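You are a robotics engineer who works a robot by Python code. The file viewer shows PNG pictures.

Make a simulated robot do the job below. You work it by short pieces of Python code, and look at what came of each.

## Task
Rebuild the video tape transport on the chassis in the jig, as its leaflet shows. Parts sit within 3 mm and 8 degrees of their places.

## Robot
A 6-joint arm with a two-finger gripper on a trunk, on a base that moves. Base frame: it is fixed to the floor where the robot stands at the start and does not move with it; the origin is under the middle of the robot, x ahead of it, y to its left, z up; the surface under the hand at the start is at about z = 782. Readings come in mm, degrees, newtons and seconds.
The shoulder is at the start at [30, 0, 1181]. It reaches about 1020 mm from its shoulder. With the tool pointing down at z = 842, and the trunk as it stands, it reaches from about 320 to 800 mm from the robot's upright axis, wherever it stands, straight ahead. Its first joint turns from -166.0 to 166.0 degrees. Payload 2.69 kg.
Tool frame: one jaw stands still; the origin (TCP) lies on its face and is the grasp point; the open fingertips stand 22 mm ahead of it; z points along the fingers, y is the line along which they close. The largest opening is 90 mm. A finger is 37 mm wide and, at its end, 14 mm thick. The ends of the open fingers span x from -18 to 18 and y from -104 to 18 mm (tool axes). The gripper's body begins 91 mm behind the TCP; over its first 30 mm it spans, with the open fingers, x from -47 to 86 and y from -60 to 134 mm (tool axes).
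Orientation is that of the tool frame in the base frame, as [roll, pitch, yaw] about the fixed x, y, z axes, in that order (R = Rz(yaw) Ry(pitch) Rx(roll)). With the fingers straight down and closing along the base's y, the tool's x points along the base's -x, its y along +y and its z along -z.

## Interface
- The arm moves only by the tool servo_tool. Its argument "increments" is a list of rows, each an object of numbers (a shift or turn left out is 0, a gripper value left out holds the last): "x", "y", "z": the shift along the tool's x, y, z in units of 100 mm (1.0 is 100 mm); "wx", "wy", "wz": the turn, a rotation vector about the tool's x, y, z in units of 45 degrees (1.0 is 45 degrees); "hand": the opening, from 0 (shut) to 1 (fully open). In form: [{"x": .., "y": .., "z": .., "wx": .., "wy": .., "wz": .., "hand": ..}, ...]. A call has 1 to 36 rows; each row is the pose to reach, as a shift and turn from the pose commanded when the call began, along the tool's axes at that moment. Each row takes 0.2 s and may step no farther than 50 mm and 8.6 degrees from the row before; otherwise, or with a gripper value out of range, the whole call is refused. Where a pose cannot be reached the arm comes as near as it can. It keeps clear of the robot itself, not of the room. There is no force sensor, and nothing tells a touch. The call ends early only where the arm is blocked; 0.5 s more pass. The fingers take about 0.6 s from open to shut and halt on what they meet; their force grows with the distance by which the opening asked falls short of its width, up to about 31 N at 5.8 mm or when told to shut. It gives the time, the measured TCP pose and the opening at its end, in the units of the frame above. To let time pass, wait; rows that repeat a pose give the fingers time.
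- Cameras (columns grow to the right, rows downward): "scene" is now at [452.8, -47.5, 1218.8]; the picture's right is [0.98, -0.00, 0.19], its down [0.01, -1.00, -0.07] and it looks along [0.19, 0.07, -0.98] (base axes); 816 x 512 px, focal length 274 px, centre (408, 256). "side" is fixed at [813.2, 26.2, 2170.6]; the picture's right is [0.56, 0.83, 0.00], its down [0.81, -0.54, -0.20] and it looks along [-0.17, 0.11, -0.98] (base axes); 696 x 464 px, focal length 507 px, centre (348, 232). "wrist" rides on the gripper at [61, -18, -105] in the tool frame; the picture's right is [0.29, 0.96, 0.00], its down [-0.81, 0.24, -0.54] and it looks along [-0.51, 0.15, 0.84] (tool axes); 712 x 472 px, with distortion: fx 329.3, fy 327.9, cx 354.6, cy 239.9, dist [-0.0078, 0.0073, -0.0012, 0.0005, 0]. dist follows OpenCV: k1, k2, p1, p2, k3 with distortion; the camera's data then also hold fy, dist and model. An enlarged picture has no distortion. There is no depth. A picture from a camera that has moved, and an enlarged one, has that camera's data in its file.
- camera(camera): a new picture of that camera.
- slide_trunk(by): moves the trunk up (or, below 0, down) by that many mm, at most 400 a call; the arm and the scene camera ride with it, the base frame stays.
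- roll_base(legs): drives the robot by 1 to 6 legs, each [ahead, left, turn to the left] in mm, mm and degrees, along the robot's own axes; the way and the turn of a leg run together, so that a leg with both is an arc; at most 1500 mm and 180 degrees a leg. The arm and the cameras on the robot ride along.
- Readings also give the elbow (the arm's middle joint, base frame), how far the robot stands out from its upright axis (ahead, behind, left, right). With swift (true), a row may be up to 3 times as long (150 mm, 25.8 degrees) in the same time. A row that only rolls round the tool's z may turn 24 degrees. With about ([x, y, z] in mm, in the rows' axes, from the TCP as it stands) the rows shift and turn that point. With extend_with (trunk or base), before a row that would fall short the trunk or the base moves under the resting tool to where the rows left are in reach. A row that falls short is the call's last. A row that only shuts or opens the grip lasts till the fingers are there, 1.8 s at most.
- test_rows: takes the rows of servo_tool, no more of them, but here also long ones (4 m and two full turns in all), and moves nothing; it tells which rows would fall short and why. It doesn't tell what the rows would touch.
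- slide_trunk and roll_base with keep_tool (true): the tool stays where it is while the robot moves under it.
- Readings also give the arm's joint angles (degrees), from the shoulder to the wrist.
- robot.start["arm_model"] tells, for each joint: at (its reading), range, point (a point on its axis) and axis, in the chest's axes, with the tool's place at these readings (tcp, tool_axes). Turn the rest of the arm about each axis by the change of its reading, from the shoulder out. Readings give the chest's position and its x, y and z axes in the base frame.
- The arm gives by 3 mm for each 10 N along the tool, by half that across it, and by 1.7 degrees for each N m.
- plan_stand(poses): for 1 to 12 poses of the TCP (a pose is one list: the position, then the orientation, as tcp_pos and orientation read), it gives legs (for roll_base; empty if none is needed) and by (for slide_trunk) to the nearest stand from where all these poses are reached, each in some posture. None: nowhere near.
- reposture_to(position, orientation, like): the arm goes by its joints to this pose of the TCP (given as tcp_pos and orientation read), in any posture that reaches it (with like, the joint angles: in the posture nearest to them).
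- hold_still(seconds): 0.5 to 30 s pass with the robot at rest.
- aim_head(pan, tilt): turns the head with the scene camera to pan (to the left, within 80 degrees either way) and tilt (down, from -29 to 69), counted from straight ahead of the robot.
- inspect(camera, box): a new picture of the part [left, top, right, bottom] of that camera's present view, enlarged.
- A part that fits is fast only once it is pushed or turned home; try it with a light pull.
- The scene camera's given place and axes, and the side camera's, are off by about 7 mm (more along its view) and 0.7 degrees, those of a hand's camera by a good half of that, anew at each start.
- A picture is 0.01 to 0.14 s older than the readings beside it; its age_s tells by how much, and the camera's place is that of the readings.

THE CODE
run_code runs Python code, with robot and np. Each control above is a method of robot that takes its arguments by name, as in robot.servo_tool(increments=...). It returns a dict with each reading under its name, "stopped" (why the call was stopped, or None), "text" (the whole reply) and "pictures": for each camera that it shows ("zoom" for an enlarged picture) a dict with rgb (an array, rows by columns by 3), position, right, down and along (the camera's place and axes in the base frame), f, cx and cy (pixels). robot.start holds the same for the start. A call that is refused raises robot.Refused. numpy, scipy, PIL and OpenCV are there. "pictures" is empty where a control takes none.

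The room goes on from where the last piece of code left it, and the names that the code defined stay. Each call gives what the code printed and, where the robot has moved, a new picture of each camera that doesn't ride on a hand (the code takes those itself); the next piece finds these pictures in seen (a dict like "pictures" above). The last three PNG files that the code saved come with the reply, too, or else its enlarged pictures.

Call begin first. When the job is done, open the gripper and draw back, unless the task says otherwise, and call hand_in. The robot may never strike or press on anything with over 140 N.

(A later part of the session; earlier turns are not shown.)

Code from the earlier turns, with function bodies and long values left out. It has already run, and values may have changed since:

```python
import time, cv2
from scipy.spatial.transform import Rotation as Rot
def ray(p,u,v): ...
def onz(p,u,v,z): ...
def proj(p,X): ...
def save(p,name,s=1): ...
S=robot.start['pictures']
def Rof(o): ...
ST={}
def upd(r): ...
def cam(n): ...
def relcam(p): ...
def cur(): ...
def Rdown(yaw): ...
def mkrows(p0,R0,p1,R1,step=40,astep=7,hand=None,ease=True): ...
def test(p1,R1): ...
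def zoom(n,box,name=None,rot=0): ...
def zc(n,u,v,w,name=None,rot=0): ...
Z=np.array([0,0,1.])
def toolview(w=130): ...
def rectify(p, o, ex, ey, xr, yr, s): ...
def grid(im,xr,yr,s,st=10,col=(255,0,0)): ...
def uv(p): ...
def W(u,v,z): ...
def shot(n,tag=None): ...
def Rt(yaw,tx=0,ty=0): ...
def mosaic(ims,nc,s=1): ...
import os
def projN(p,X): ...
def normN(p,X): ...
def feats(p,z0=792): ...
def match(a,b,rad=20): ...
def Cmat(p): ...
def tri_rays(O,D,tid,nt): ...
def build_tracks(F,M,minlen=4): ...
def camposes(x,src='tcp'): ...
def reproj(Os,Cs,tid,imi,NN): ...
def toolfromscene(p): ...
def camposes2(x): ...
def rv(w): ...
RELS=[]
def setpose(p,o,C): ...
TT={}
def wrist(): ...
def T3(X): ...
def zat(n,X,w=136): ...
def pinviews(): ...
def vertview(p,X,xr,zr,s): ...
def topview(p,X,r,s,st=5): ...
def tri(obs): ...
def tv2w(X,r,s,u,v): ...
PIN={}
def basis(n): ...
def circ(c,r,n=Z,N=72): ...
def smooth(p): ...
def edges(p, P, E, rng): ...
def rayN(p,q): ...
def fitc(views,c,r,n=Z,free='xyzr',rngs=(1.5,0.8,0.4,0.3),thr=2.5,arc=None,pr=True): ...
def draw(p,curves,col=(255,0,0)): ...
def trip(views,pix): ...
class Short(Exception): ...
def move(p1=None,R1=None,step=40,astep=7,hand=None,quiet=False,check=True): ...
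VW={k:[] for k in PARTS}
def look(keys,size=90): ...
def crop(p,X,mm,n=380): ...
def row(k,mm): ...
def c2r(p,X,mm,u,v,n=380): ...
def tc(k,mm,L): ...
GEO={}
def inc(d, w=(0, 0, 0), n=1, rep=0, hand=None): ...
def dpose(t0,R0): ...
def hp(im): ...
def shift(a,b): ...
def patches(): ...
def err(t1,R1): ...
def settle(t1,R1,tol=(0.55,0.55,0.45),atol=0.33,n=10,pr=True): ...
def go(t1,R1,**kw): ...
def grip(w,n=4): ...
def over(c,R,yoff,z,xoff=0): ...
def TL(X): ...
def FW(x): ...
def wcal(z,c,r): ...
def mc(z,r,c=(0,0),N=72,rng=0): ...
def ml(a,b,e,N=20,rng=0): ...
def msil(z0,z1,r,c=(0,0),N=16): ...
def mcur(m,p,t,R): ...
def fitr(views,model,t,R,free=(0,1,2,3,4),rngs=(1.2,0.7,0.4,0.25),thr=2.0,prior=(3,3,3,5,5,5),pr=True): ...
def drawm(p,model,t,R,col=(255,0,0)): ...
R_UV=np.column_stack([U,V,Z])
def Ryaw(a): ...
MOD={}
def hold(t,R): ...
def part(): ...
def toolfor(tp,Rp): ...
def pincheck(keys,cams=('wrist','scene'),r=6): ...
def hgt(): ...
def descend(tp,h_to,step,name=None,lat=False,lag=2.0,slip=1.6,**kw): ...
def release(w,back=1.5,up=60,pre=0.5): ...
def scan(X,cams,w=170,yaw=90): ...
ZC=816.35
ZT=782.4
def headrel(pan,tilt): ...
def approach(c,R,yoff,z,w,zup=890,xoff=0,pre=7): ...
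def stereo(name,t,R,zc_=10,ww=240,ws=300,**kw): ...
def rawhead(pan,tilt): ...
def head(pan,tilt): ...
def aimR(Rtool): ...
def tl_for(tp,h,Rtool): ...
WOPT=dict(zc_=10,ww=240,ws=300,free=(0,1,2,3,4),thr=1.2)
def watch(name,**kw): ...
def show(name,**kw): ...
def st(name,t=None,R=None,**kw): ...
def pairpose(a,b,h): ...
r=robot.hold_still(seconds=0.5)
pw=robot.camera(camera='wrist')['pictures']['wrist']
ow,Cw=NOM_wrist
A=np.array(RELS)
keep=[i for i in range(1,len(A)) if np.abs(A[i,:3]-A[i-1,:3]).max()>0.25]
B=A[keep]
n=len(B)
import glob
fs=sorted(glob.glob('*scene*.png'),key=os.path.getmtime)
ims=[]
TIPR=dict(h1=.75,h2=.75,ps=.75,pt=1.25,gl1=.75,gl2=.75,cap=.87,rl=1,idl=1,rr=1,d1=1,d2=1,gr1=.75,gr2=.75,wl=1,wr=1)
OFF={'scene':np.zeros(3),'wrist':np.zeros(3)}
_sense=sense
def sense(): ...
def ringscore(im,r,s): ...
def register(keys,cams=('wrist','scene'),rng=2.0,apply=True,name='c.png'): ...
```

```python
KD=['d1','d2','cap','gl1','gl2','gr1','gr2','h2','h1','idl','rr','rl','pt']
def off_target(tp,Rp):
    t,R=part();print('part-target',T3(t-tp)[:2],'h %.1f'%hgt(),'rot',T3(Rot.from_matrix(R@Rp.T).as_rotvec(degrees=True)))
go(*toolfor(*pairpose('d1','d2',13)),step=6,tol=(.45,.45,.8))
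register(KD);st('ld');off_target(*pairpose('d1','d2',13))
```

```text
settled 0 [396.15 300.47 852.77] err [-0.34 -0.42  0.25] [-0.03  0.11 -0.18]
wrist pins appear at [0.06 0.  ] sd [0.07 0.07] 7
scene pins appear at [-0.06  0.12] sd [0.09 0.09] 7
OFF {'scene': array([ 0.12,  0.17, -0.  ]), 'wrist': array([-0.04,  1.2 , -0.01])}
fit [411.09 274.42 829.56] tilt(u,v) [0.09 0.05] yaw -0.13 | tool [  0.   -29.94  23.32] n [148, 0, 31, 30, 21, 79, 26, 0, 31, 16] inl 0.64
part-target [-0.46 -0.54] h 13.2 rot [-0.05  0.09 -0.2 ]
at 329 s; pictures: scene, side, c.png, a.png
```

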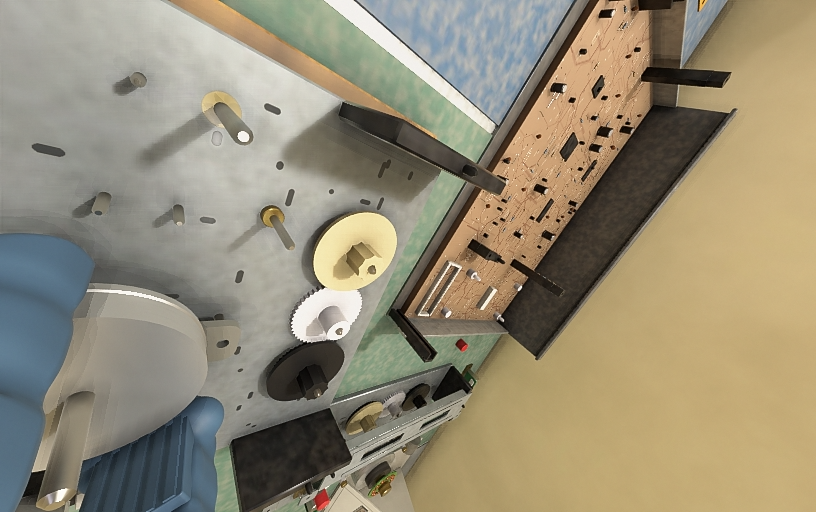

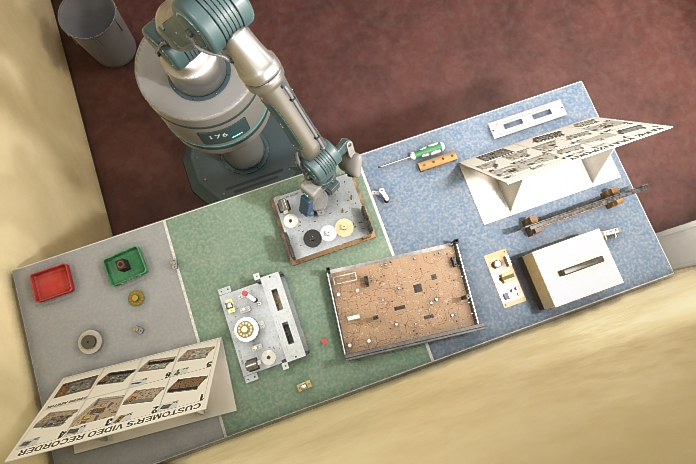

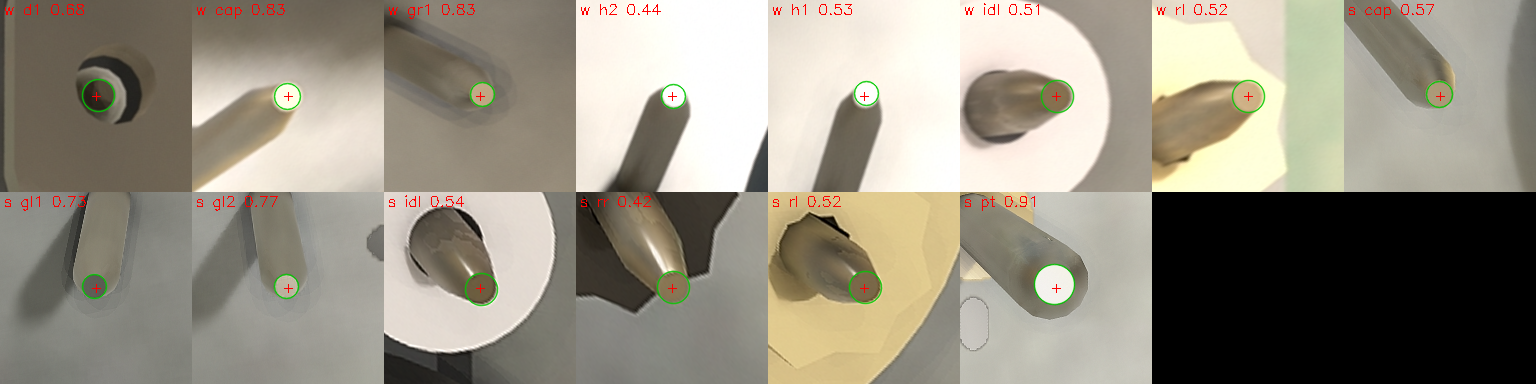

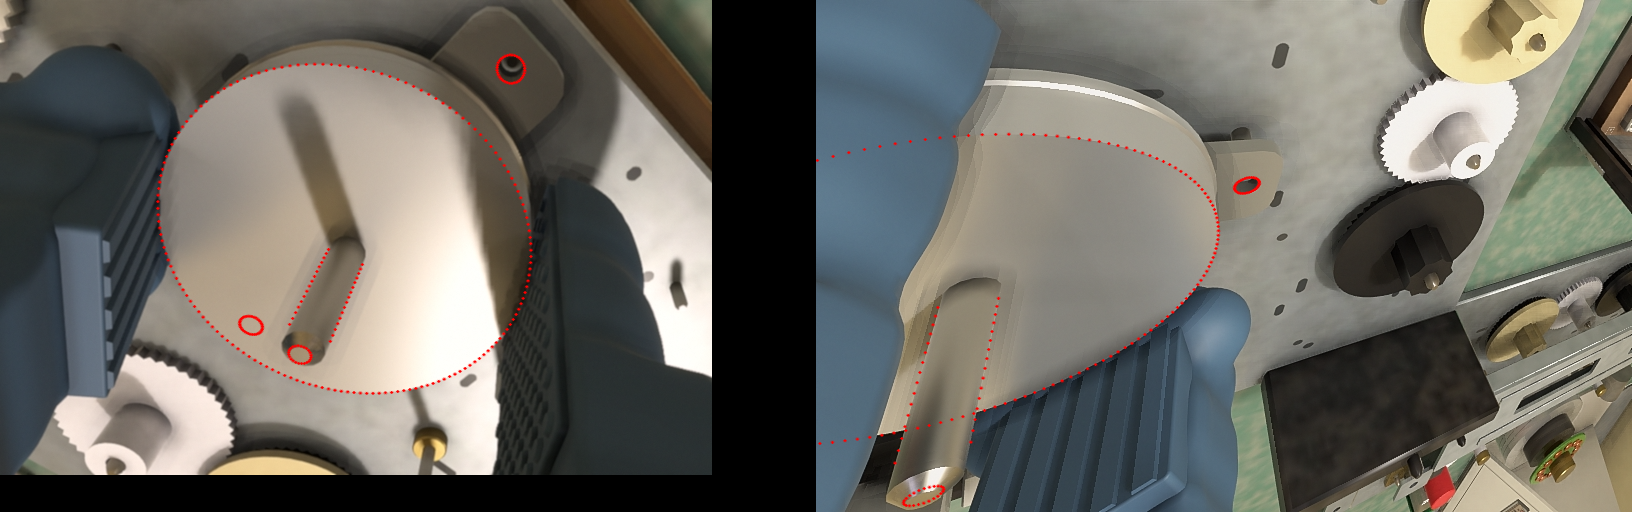

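```python
def centre(tp,tol=0.4,n=8,gain=0.6):
    best=None
    for i in range(n):
        e=T3(tp-part()[0]);e[2]=0
        if abs(e).max()<=tol: break
        inc(W(*(e*(abs(e)>tol)*gain)))
    print('centred',i,T3(part()[0]-tp)[:2],'h %.1f'%hgt())
tp,Rp=pairpose('d1','d2',0)
centre(tp)
ok=descend(tp,5,1.3,'ld')
if ok: ok=descend(tp,0.0,1.6,'ld',lag=2.4)
show('ld')
```

```text
centred 2 [-0.32 -0.4 ] h 13.1
h 12.0 lat -0.32 0.01 lag 0.1 w 60.6 inhand [-0.08  0.02  0.05] tilt [0.23 0.05]
h 10.7 lat 0.18 -0.14 lag -0.1 w 60.6 inhand [-0.07  0.04  0.06] tilt [ 0.26 -0.  ]
h 9.8 lat 0.14 0.13 lag 0.2 w 60.6 inhand [-0.07  0.01  0.03] tilt [0.23 0.08]
h 8.0 lat 0.33 -0.12 lag -0.4 w 60.6 inhand [-0.08  0.03  0.06] tilt [0.26 0.06]
h 6.9 lat 0.38 0.29 lag -0.4 w 60.6 inhand [-0.02  0.04  0.02] tilt [0.13 0.  ]
h 5.3 lat 0.00 -0.11 lag -0.8 w 60.6 inhand [ 0.01  0.04 -0.01] tilt [ 0.07 -0.02]
h 5.3 lat 0.09 0.02 lag 0.3 w 60.6 inhand [-0.05  0.03  0.05] tilt [0.17 0.03]
h 3.3 lat 0.15 0.30 lag -0.7 w 60.6 inhand [-0.06  0.04  0.03] tilt [0.23 0.02]
h 1.5 lat 0.35 -0.19 lag -1.1 w 60.6 inhand [-0.04  0.01  0.01] tilt [0.18 0.08]
h 0.7 lat 0.02 -0.42 lag -0.6 w 60.6 inhand [-0.07  0.07  0.04] tilt [ 0.16 -0.09]
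h 0.4 lat -0.07 -0.29 lag 0.4 w 60.6 inhand [-0.07 -0.01  0.01] tilt [0.29 0.12]
at 335 s; pictures: scene, side, a.png
```

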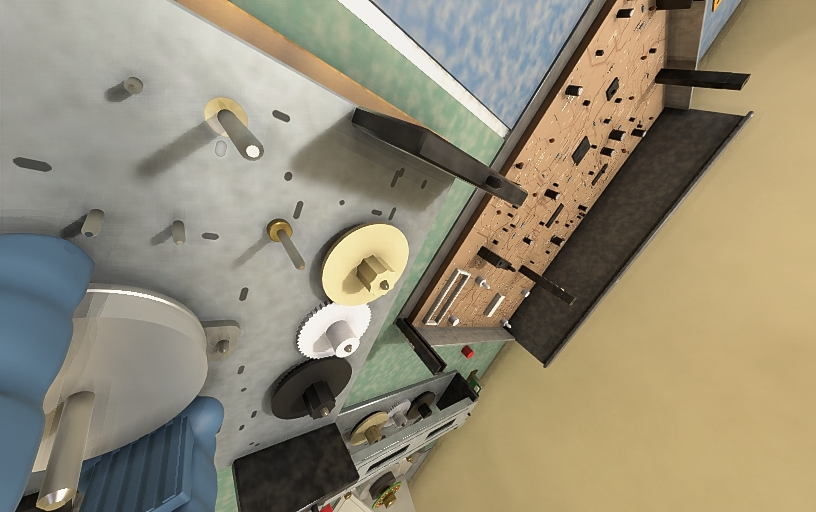

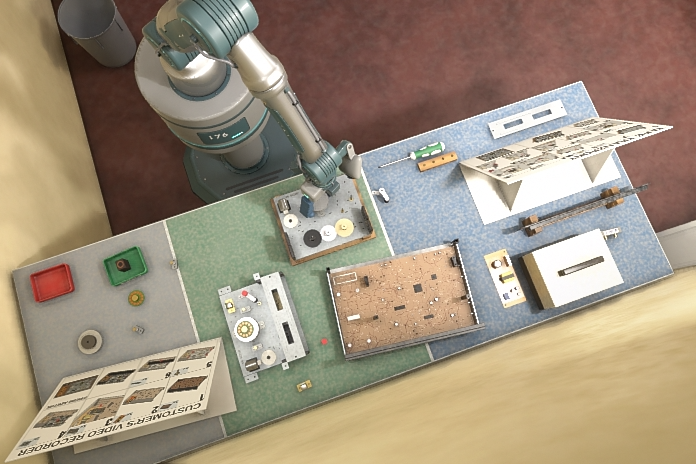

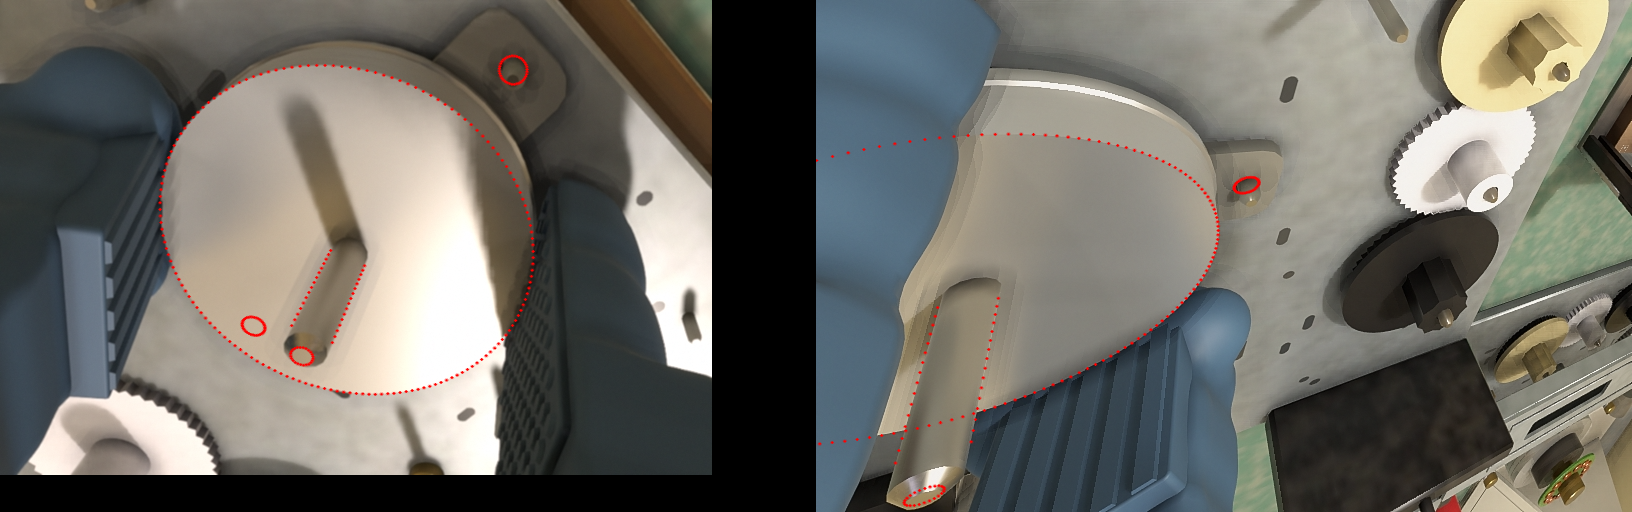

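```python
inc([0,0,-1.2]);print(hgt())
tl_,Rl_=part()
grip(68);inc(TT['R'][:,1]*1.5+Z*0.8);inc(Z*10,n=2);inc(Z*22,n=2)
register(KD)
t,R=st('ld',tl_,Rl_);print('h',t[2]-ZC)
PIN['sp']=t+R@[0,0,49];TIPR['sp']=1.5;print(T3(PIN['sp']))
inc(Z*70,n=3)
cu=GEO['ud_top'][0].copy();cu[2]=ZT
test(over(cu,Rt(52),32,940),Rt(52));test(over(cu,Rt(52),32,813),Rt(52))
```

```text
0.36843788203862005
grip 68 -> 68.0 [397.15 300.9  838.23] None
wrist pins appear at [-0.06 -0.06] sd [0.1 0.1] 9
scene pins appear at [ 0.12 -0.12] sd [0.08 0.08] 9
OFF {'scene': array([ 0.16,  0.34, -0.  ]), 'wrist': array([-0.12,  1.22, -0.01])}
fit [411.84 274.6  816.65] tilt(u,v) [ 0.34 -0.03] yaw 0.24 | tool [  0.66 -32.42  53.67] n [153, 0, 25, 32, 24, 86, 25, 0, 28, 14] inl 0.65
h 0.29540000121698995
[412.13 274.57 865.64]
every row is in reach
every row is in reach
at 340 s; pictures: scene, side, c.png, a.png
```

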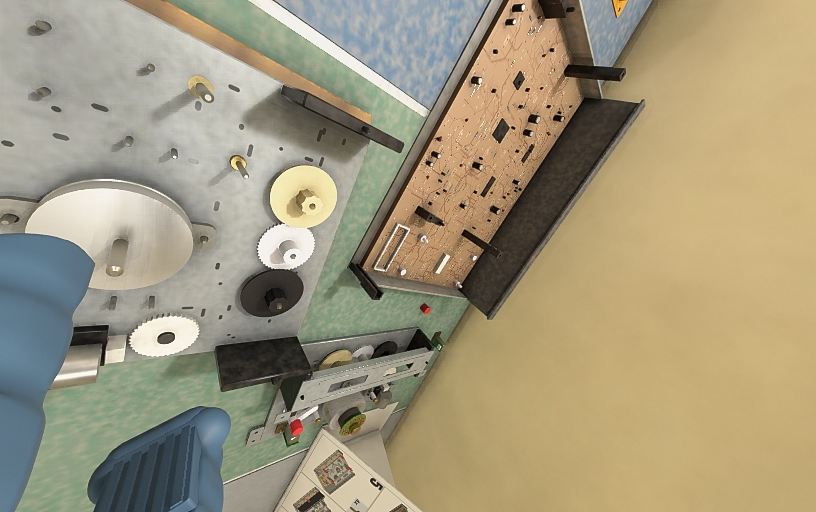

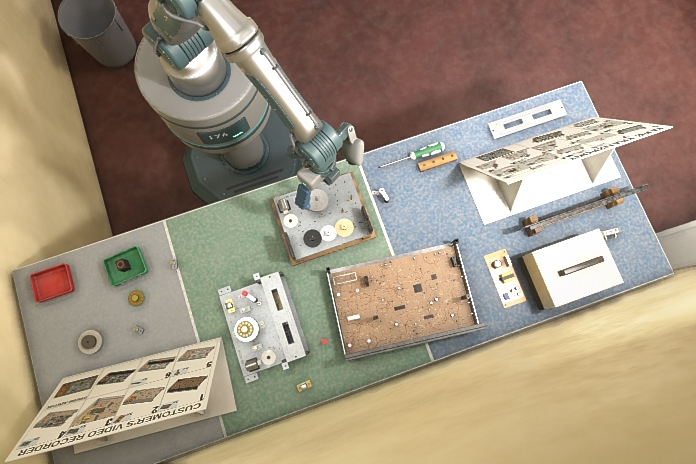

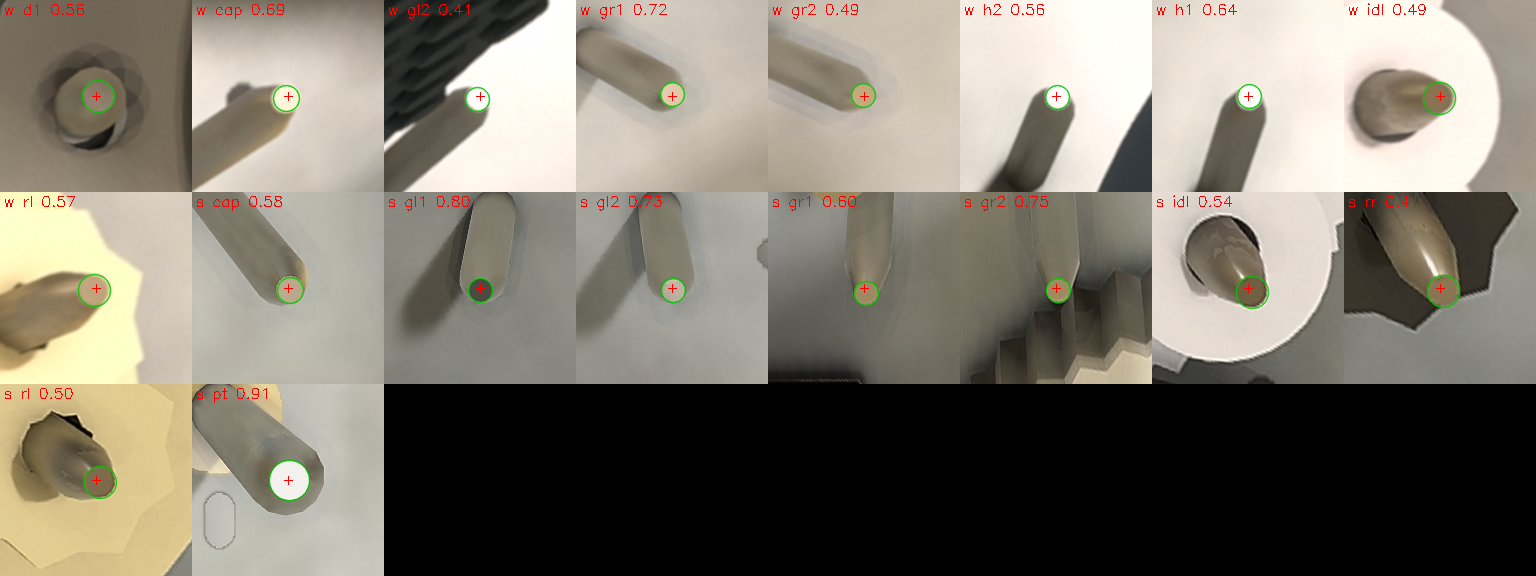

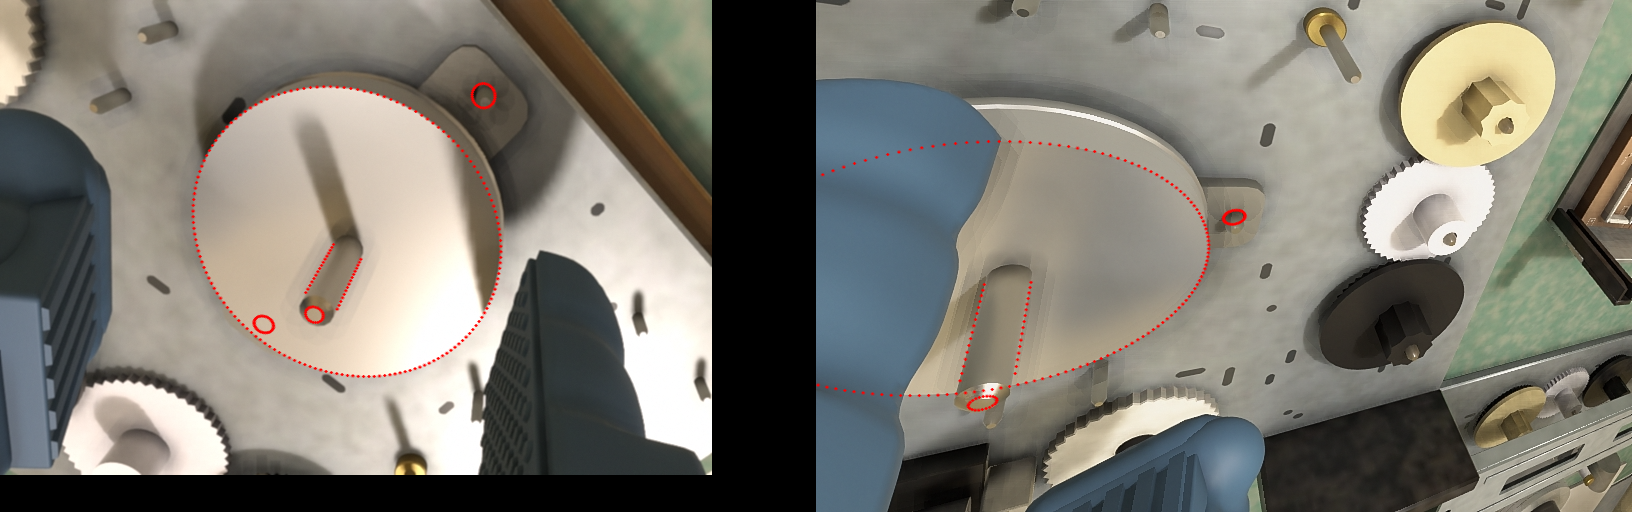

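```python
OFF['wrist']=np.array([0,0.4,0.]);OFF['scene']=np.array([0,0.1,0.])
MOD['ud']=[mc(23,3.36),mc(23,17.95,N=120),mc(13,31,N=160),mc(13,17.95,N=80)]
WOPT.update(zc_=14,ww=300,ws=400,free=range(5),thr=1.0)
Rg=Rt(60)
move(W(470,-100,950),Rg,hand=58/90,quiet=True)
move(over(cu,Rg,33,900),Rg)
approach(cu,Rg,32.0,813.5,58,zup=880,pre=12)
t,R=st('ud',cu,R_UV);print(T3(t-cu))
```

```text
-> [ 544.14 -396.49  898.5 ] err [ 2.36 -2.62 -1.5 ] [0.24 0.09 0.02] w 58.0 j [41.0, 61.0, 0.0, 47.9, 0.1, 71.2, -100.2]
settled 3 [ 542.85 -394.4   813.71] err [ 0.2  -0.03  0.21] [ 0.11 -0.09  0.  ]
part in tool [  0.16 -31.8   31.32]
fit [ 570.8  -410.56  782.16] tilt(u,v) [0.02 0.04] yaw 0.00 | tool [  0.1  -32.28  31.56] n [71, 116, 145, 32, 72, 74, 81, 22] inl 0.78
[ 0.44 -0.19 -0.24]
at 355 s; pictures: scene, side, a.png
```

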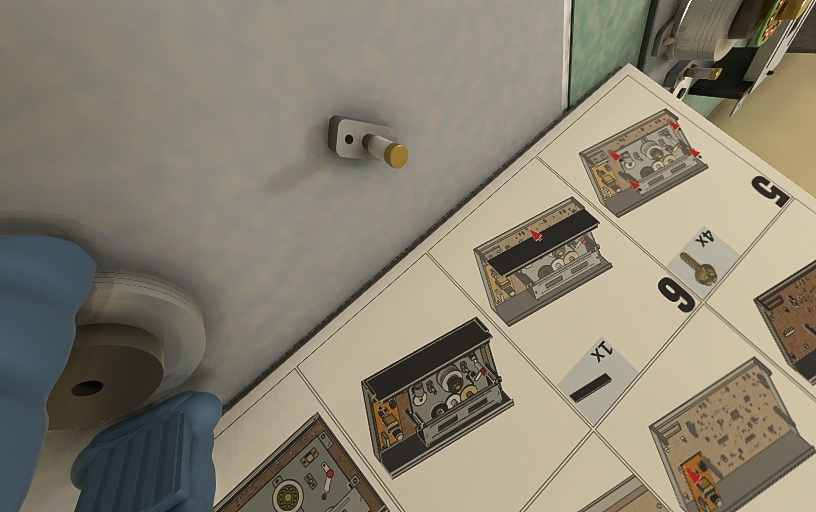

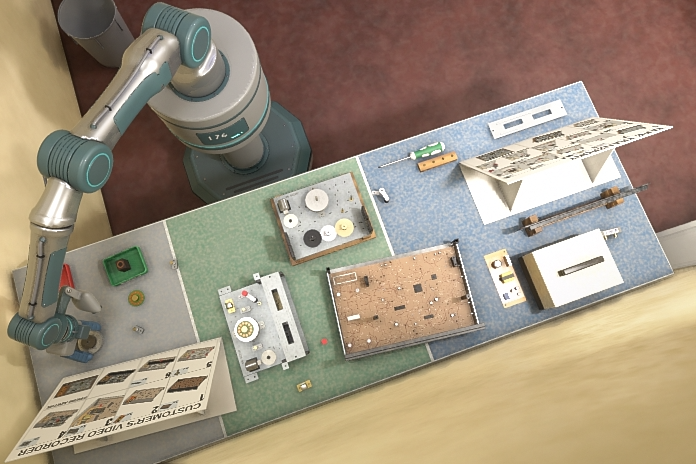

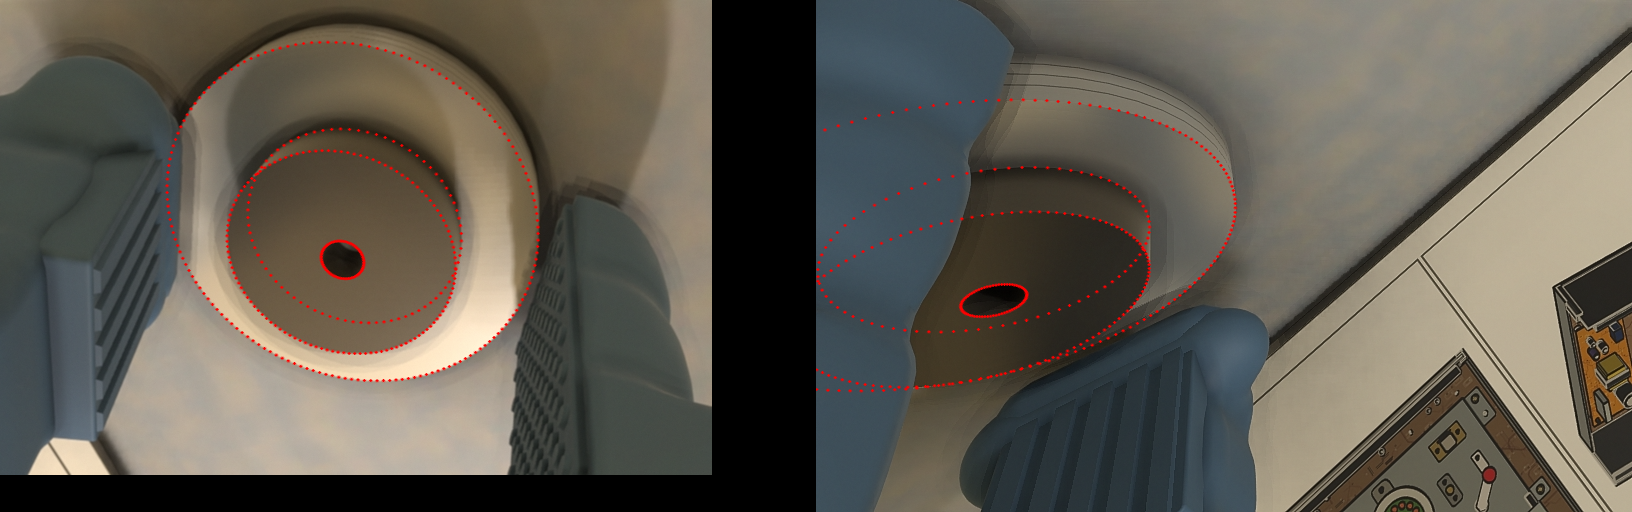

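```python
inc([0,0,-0.6]);print(T3(TT['t']))
grip(44,6)
st('ud',t+TT['R'][:,1]*1.5+0.3*Z,R)
inc([0,0,8],n=4);upd(robot.hold_still(seconds=1));sense();st('ud');print(ST['gripper_width'])
```

```text
[ 542.19 -394.34  812.69]
grip 44 -> 48.1 [ 542.81 -394.14  813.25] None
fit [ 569.13 -410.34  782.17] tilt(u,v) [ 0.06 -0.02] yaw -0.00 | tool [  0.83 -31.02  30.97] n [72, 114, 129, 35, 72, 66, 68, 25] inl 0.78
fit [ 568.47 -410.3   789.85] tilt(u,v) [ 0.22 -0.08] yaw -0.03 | tool [  0.82 -31.01  30.98] n [72, 115, 134, 33, 72, 64, 70, 24] inl 0.77
48.1
at 359 s; pictures: scene, side, a.png
```

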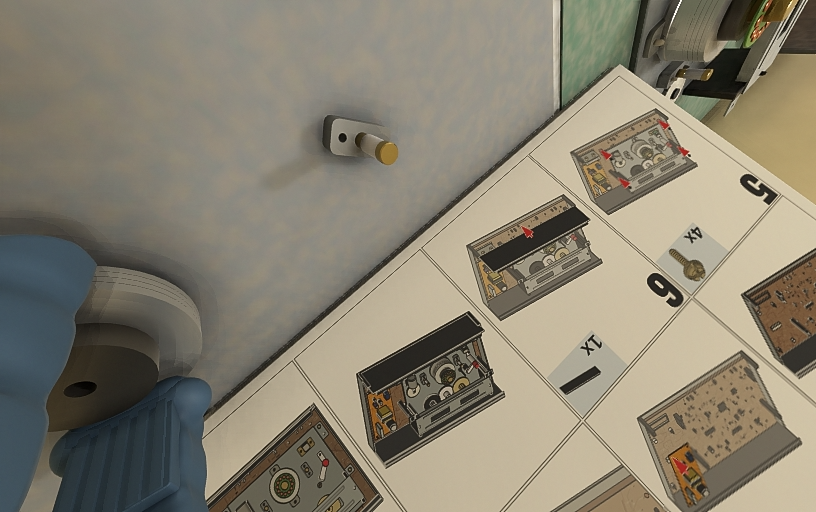

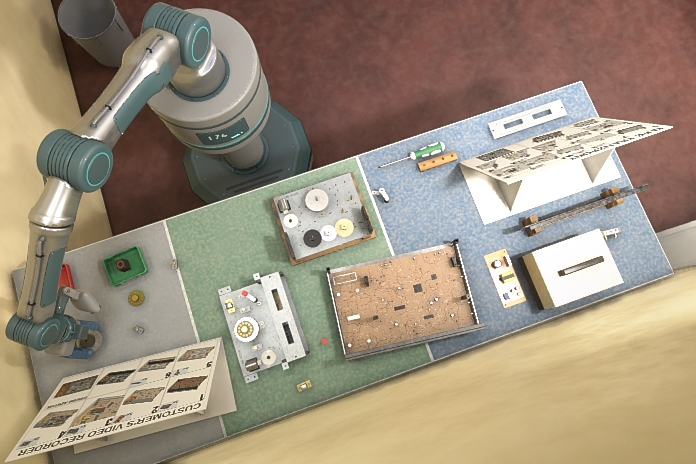

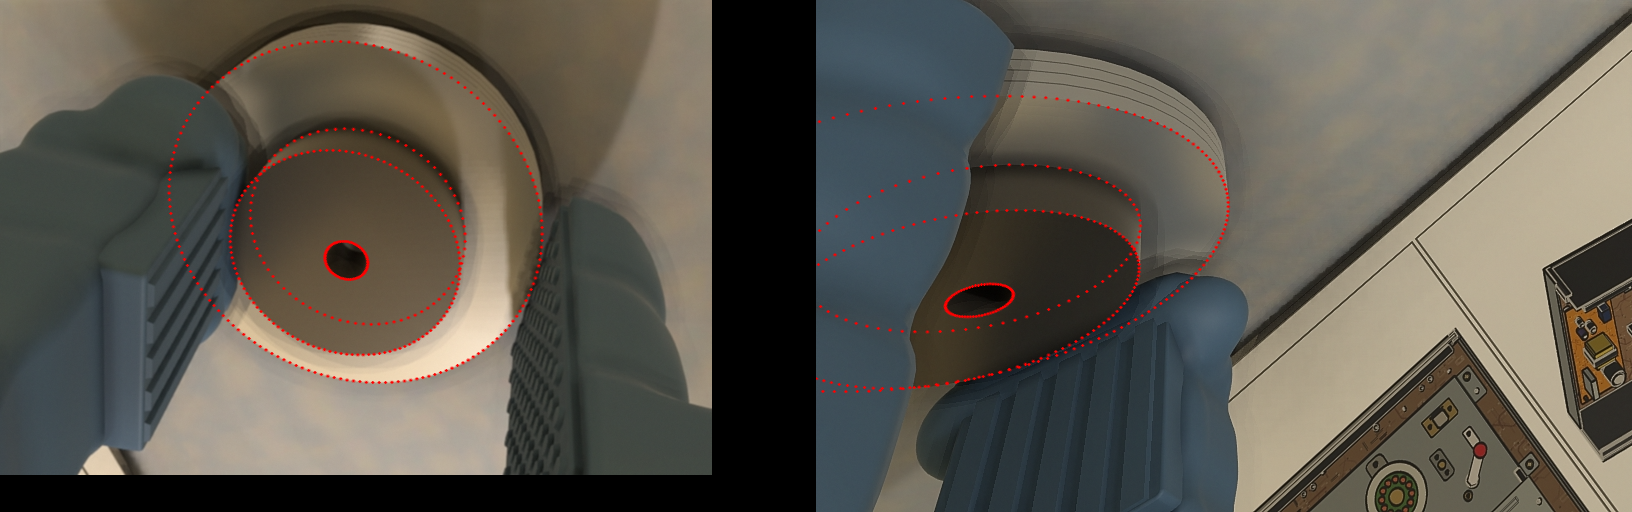

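```python
inc([0,0,70],n=5)
move(W(470,-150,940),Rt(60),step=25,quiet=True);st('ud')
Rr=aimR(Rt(60))
move(*tl_for(PIN['sp'],92,Rr),step=25)
go(*tl_for(PIN['sp'],60,Rr),step=12)
register(KD+['ps','wl','wr']);st('ud');off_target(PIN['sp'],part()[1])
```

```text
fit [ 496.32 -165.65  907.63] tilt(u,v) [-0.41 -0.12] yaw -0.02 | tool [  0.8  -31.01  30.99] n [72, 114, 135, 28, 70, 64, 73, 26] inl 0.74
-> [386.88 289.07 940.23] err [ 1.08 -1.73  0.78] [-0.03 -0.01 -0.06] w 48.1 j [-25.6, 20.2, 0.0, 117.1, 0.2, 42.8, -33.6]
settled 2 [385.7  290.88 907.67] err [-0.11  0.09  0.22] [-0.06 -0.01 -0.03]
wrist pins appear at [ 0.31 -0.38] sd [0.06 0.08] 8
scene pins appear at [0.31 0.  ] sd [0.08 0.07] 10
OFF {'scene': array([0.16, 0.37, 0.  ]), 'wrist': array([-0.17,  0.86,  0.  ])}
fit [411.59 274.93 876.88] tilt(u,v) [ 0.03 -0.07] yaw -0.09 | tool [  0.75 -30.49  30.7 ] n [72, 88, 95, 40, 72, 67, 68, 29] inl 0.70
part-target [-0.53  0.36] h 60.5 rot [0. 0. 0.]
at 370 s; pictures: scene, side, c.png, a.png
```

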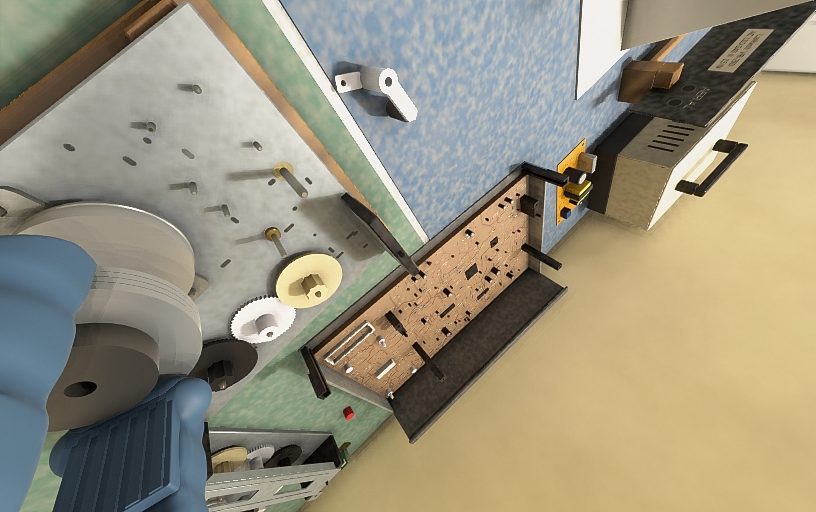

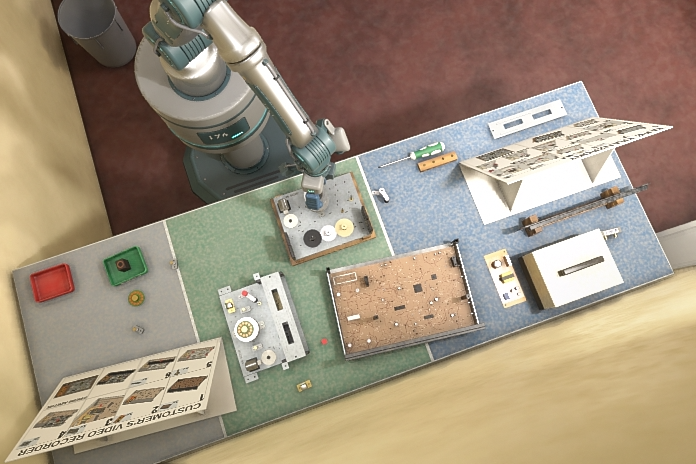

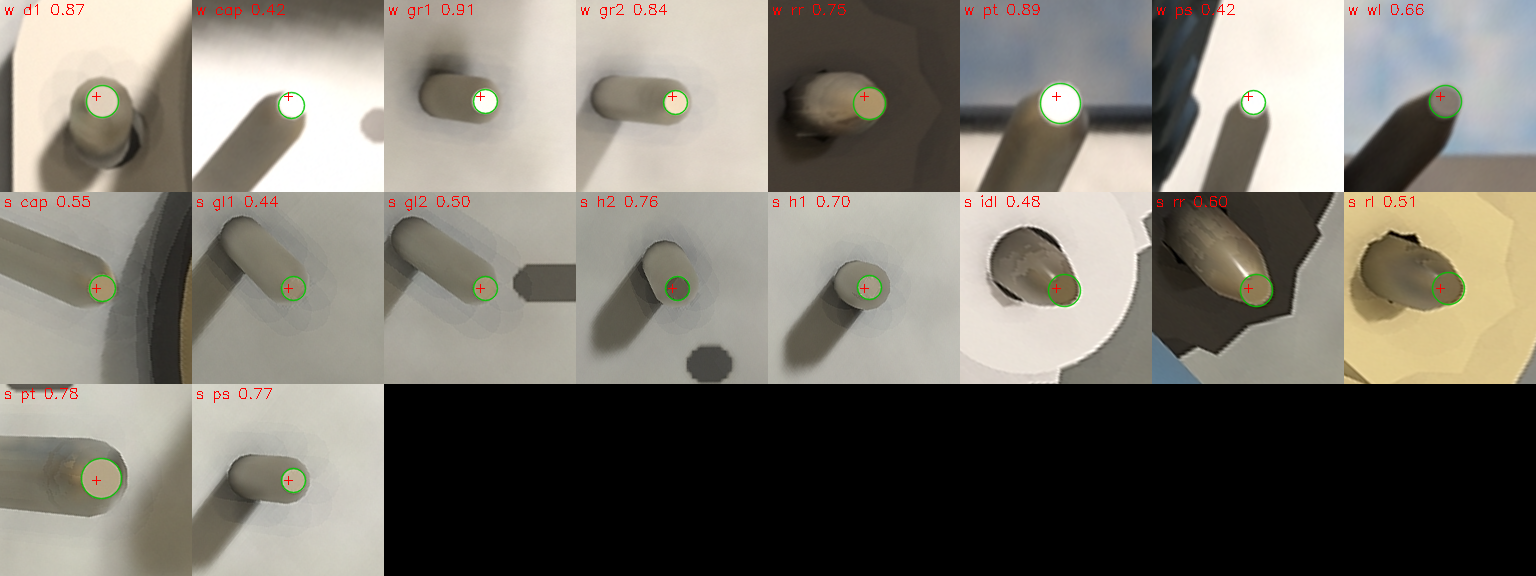

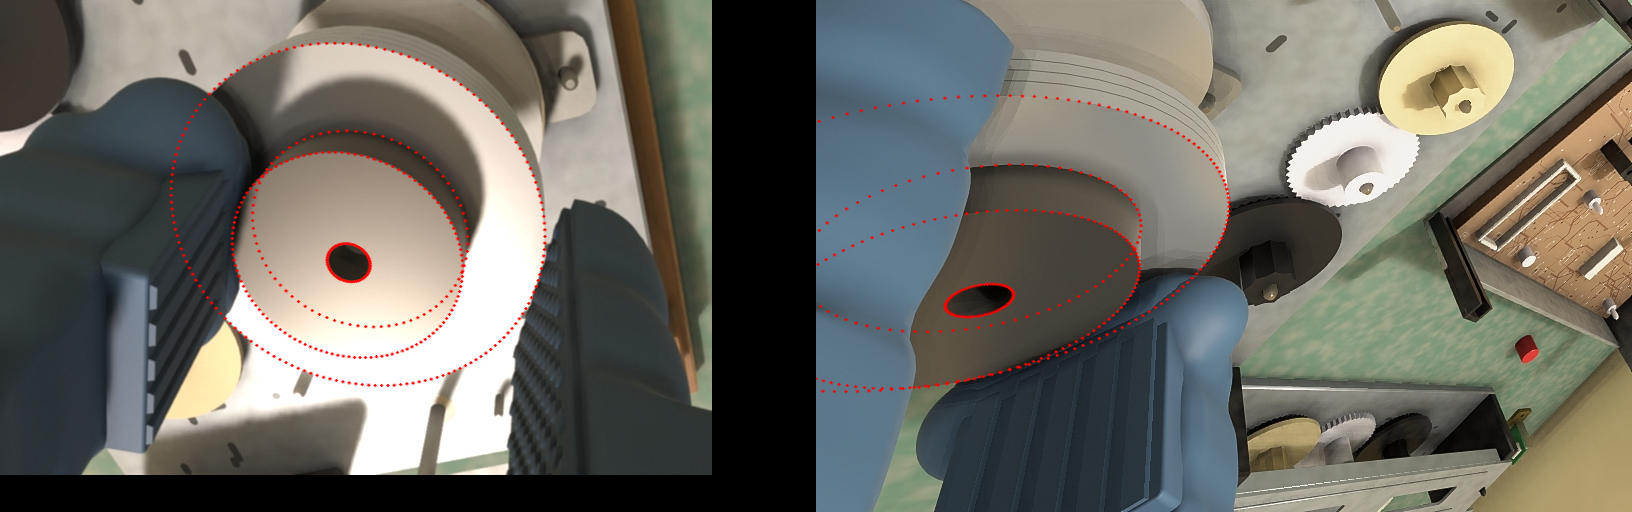

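```python
PIN['sp']=W(411.9,274.65,865.5);tp=PIN['sp']
descend(tp,52,4,None,lat=True);centre(tp)
ok=descend(tp,42,1.5,'ud')
if ok: ok=descend(tp,20.0,2.4,'ud',lag=2.6)
show('ud')
```

```text
h 56.7 lat 0.47 0.45 lag 0.4 w 48.1
h 53.1 lat -0.66 0.05 lag 1.1 w 48.1
centred 1 [-0.31  0.14] h 52.5
h 50.7 lat 0.14 0.24 lag -0.3 w 48.1 inhand [ 0.   -0.05 -0.02] tilt [0.09 0.03]
h 50.1 lat -0.05 -0.69 lag 0.7 w 48.1 inhand [0.01 0.   0.01] tilt [ 0.03 -0.08]
h 47.4 lat 0.02 -0.49 lag -0.5 w 48.1 inhand [-0.02  0.01  0.01] tilt [ 0.13 -0.07]
h 46.3 lat 0.45 -0.08 lag -0.2 w 48.1 inhand [0.02 0.02 0.  ] tilt [ 0.03 -0.1 ]
h 44.7 lat -0.01 0.39 lag -0.3 w 48.1 inhand [-0.02 -0.06 -0.02] tilt [0.1  0.05]
h 43.9 lat 0.16 0.34 lag 0.4 w 48.1 inhand [ 0.01 -0.06 -0.02] tilt [0.06 0.03]
h 42.6 lat -0.18 0.17 lag 0.6 w 48.1 inhand [ 0.03  0.   -0.01] tilt [ 0.   -0.08]
h 39.6 lat -0.72 -0.05 lag -0.7 w 48.1 inhand [ 0.03 -0.    0.  ] tilt [-0.01 -0.06]
h 38.0 lat -0.18 -0.04 lag -0.1 w 48.1 inhand [-0.02 -0.03 -0.01] tilt [ 0.13 -0.02]
h 35.2 lat -0.72 0.51 lag -0.6 w 48.1 inhand [-0.    0.03  0.02] tilt [ 0.04 -0.06]
h 33.2 lat -0.31 0.55 lag -0.4 w 48.1 inhand [ 0.02  0.02 -0.  ] tilt [ 0.03 -0.11]
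h 30.2 lat 0.04 0.41 lag -1.1 w 48.1 inhand [-0.   -0.   -0.01] tilt [ 0.08 -0.04]
h 28.7 lat -0.09 -0.27 lag -0.3 w 48.1 inhand [ 0.01  0.   -0.  ] tilt [ 0.01 -0.08]
h 25.9 lat -0.64 0.23 lag -0.9 w 48.1 inhand [-0.01 -0.04 -0.03] tilt [0.09 0.02]
h 24.2 lat -0.25 0.26 lag -0.3 w 48.1 inhand [ 0.03  0.04 -0.01] tilt [-0.03 -0.11]
h 21.6 lat 0.13 0.13 lag -0.7 w 48.1 inhand [ 0.02  0.06 -0.  ] tilt [-0.02 -0.14]
h 20.1 lat -0.44 0.53 lag 0.1 w 48.1 inhand [ 0.01 -0.03 -0.01] tilt [ 0.04 -0.06]
at 380 s; pictures: scene, side, a.png
```

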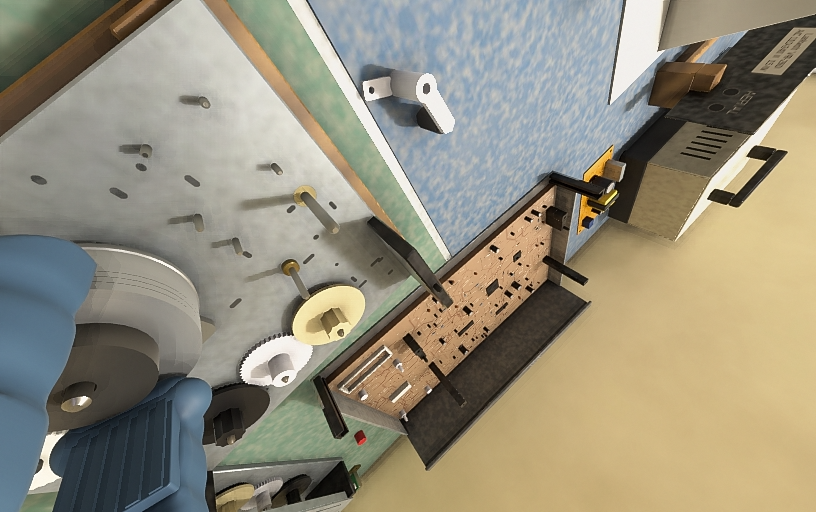

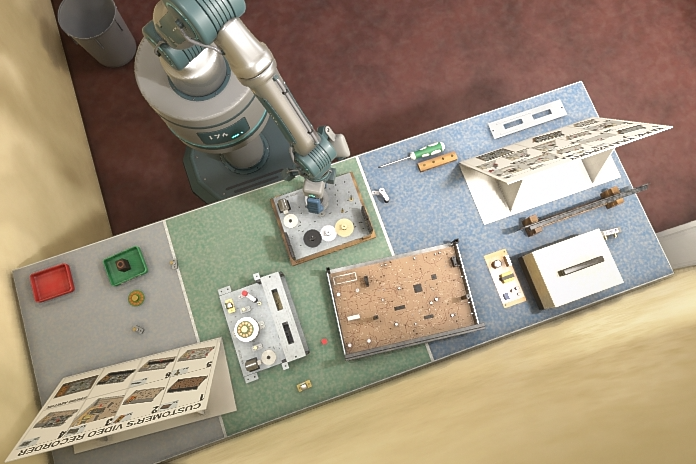

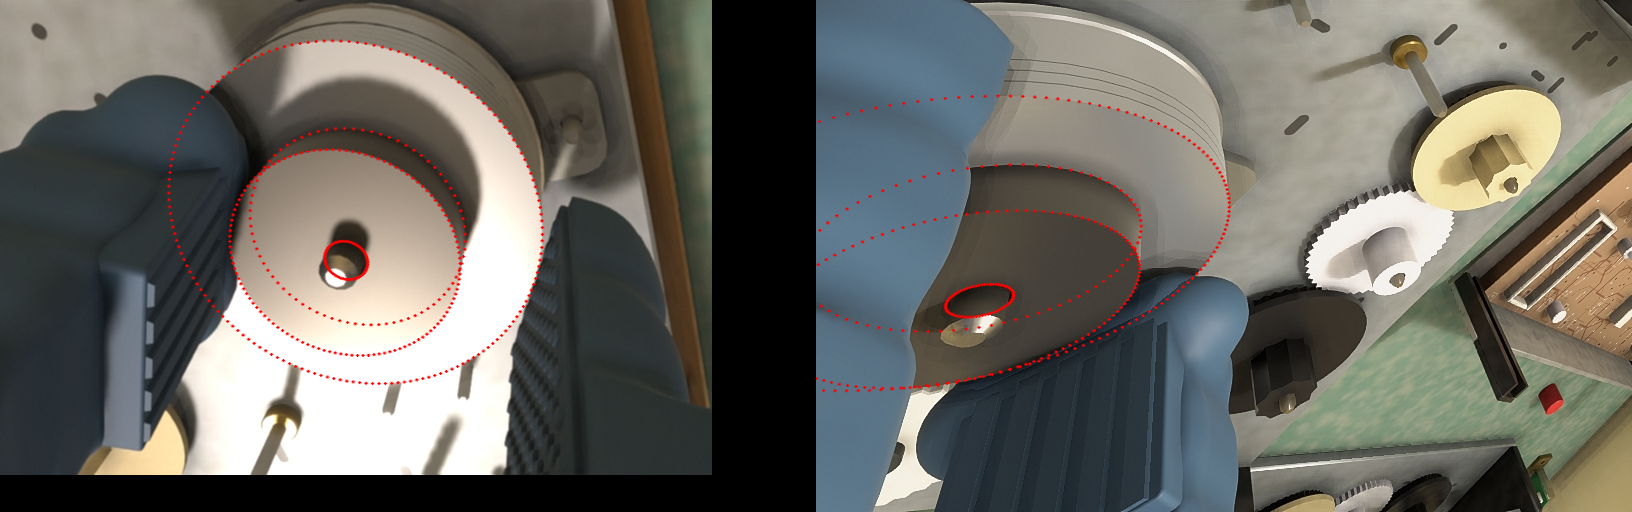

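```python
inc([0,0,-1.0]);print(hgt())
tl_,Rl_=part()
grip(57);inc(TT['R'][:,1]*1.5+Z*0.8);inc(Z*10,n=2);inc(Z*25,n=2)
register(KD+['ps','wl','wr'])
t,R=st('ud',tl_,Rl_);print('h',t[2]-ZC)
zw=zat('wrist',PIN['sp'],120);zs=zat('scene',PIN['sp'],136)
c=fitc([zw,zs],PIN['sp'],1.5,rngs=(.6,.4,.25));save(mosaic([draw(p,[circ(*c)[0][::3]]) for p in (zw,zs)],2),'b.png')
inc(Z*50,n=3)
OFF['wrist']=np.array([0,0.6,0.]);OFF['scene']=np.array([0,0.1,0.])
MOD['st']=[mc(17.1,7.6),mc(7.2,21.95,N=160),msil(9,16,8)]+[mc(8.75,3.02,(15.5*np.cos(a),15.5*np.sin(a)),16) for a in np.radians(np.arange(0,360,30))]
cs_=GEO['st_top'][0].copy();cs_[2]=ZT
t,R=fitr(VW['st'],MOD['st'],cs_,R_UV,free=range(6),rngs=(.6,.4,.25))
WOPT.update(zc_=10,ww=240,ws=300,free=range(6),thr=1.5)
Rg=Rt(15)
move(over(cs_,Rg,24,940),Rg,hand=38/90)
approach(cs_,Rg,23.3,809.0,37,zup=880,pre=10)
t,R=st('st',cs_,R_UV);print(T3(t-cs_))
```

```text
20.10569632763429
grip 57 -> 56.7 [386.09 291.22 865.58] None
wrist pins appear at [-0.12 -0.19] sd [0.08 0.17] 9
scene pins appear at [0.06 0.06] sd [0.07 0.06] 9
OFF {'scene': array([0.24, 0.39, 0.  ]), 'wrist': array([-0.39,  0.84, -0.  ])}
fit [412.19 274.76 836.57] tilt(u,v) [ 0.17 -0.27] yaw -0.10 | tool [  0.69 -32.67  64.32] n [63, 112, 137, 38, 66, 72, 84, 29] inl 0.59
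h 20.222359994057797
circle [412.05 274.66 866.1 ] d 2.99 tilt [0. 0.] n [72, 68] inl 0.98
fit [ 498.17 -268.96  782.44] tilt(u,v) [-0.02  0.16] yaw 0.06 | tool [ 427.27 -380.98  168.64] n [72, 38, 0, 16, 16, 16, 16, 16, 16, 16, 16, 16, 16, 16, 16, 63, 150, 25, 12, 8, 13, 14, 14, 14, 14, 13, 15, 15, 13, 15] inl 0.82
-> [ 492.06 -246.5   939.09] err [ 0.12 -0.79 -0.91] [-0.15  0.01  0.12] w 38.1 j [33.3, 37.6, 0.0, 86.9, -0.1, 55.3, -47.5]
settled 0 [ 491.93 -246.28  808.94] err [-0.19  0.1  -0.06] [-0.03 -0.02 -0.17]
part in tool [ -0.22 -23.42  26.56]
fit [ 498.56 -269.54  781.77] tilt(u,v) [-1.34 -0.04] yaw 0.69 | tool [ -0.45 -24.16  27.19] n [38, 134, 32, 11, 12, 10, 9, 10, 9, 8, 10, 7, 6, 6, 8, 39, 56, 14, 12, 13, 14, 3, 0, 0, 0, 0, 7, 4, 11, 14] inl 0.60
[ 0.41 -0.65 -0.63]
at 395 s; pictures: scene, side, c.png, b.png, a.png
```

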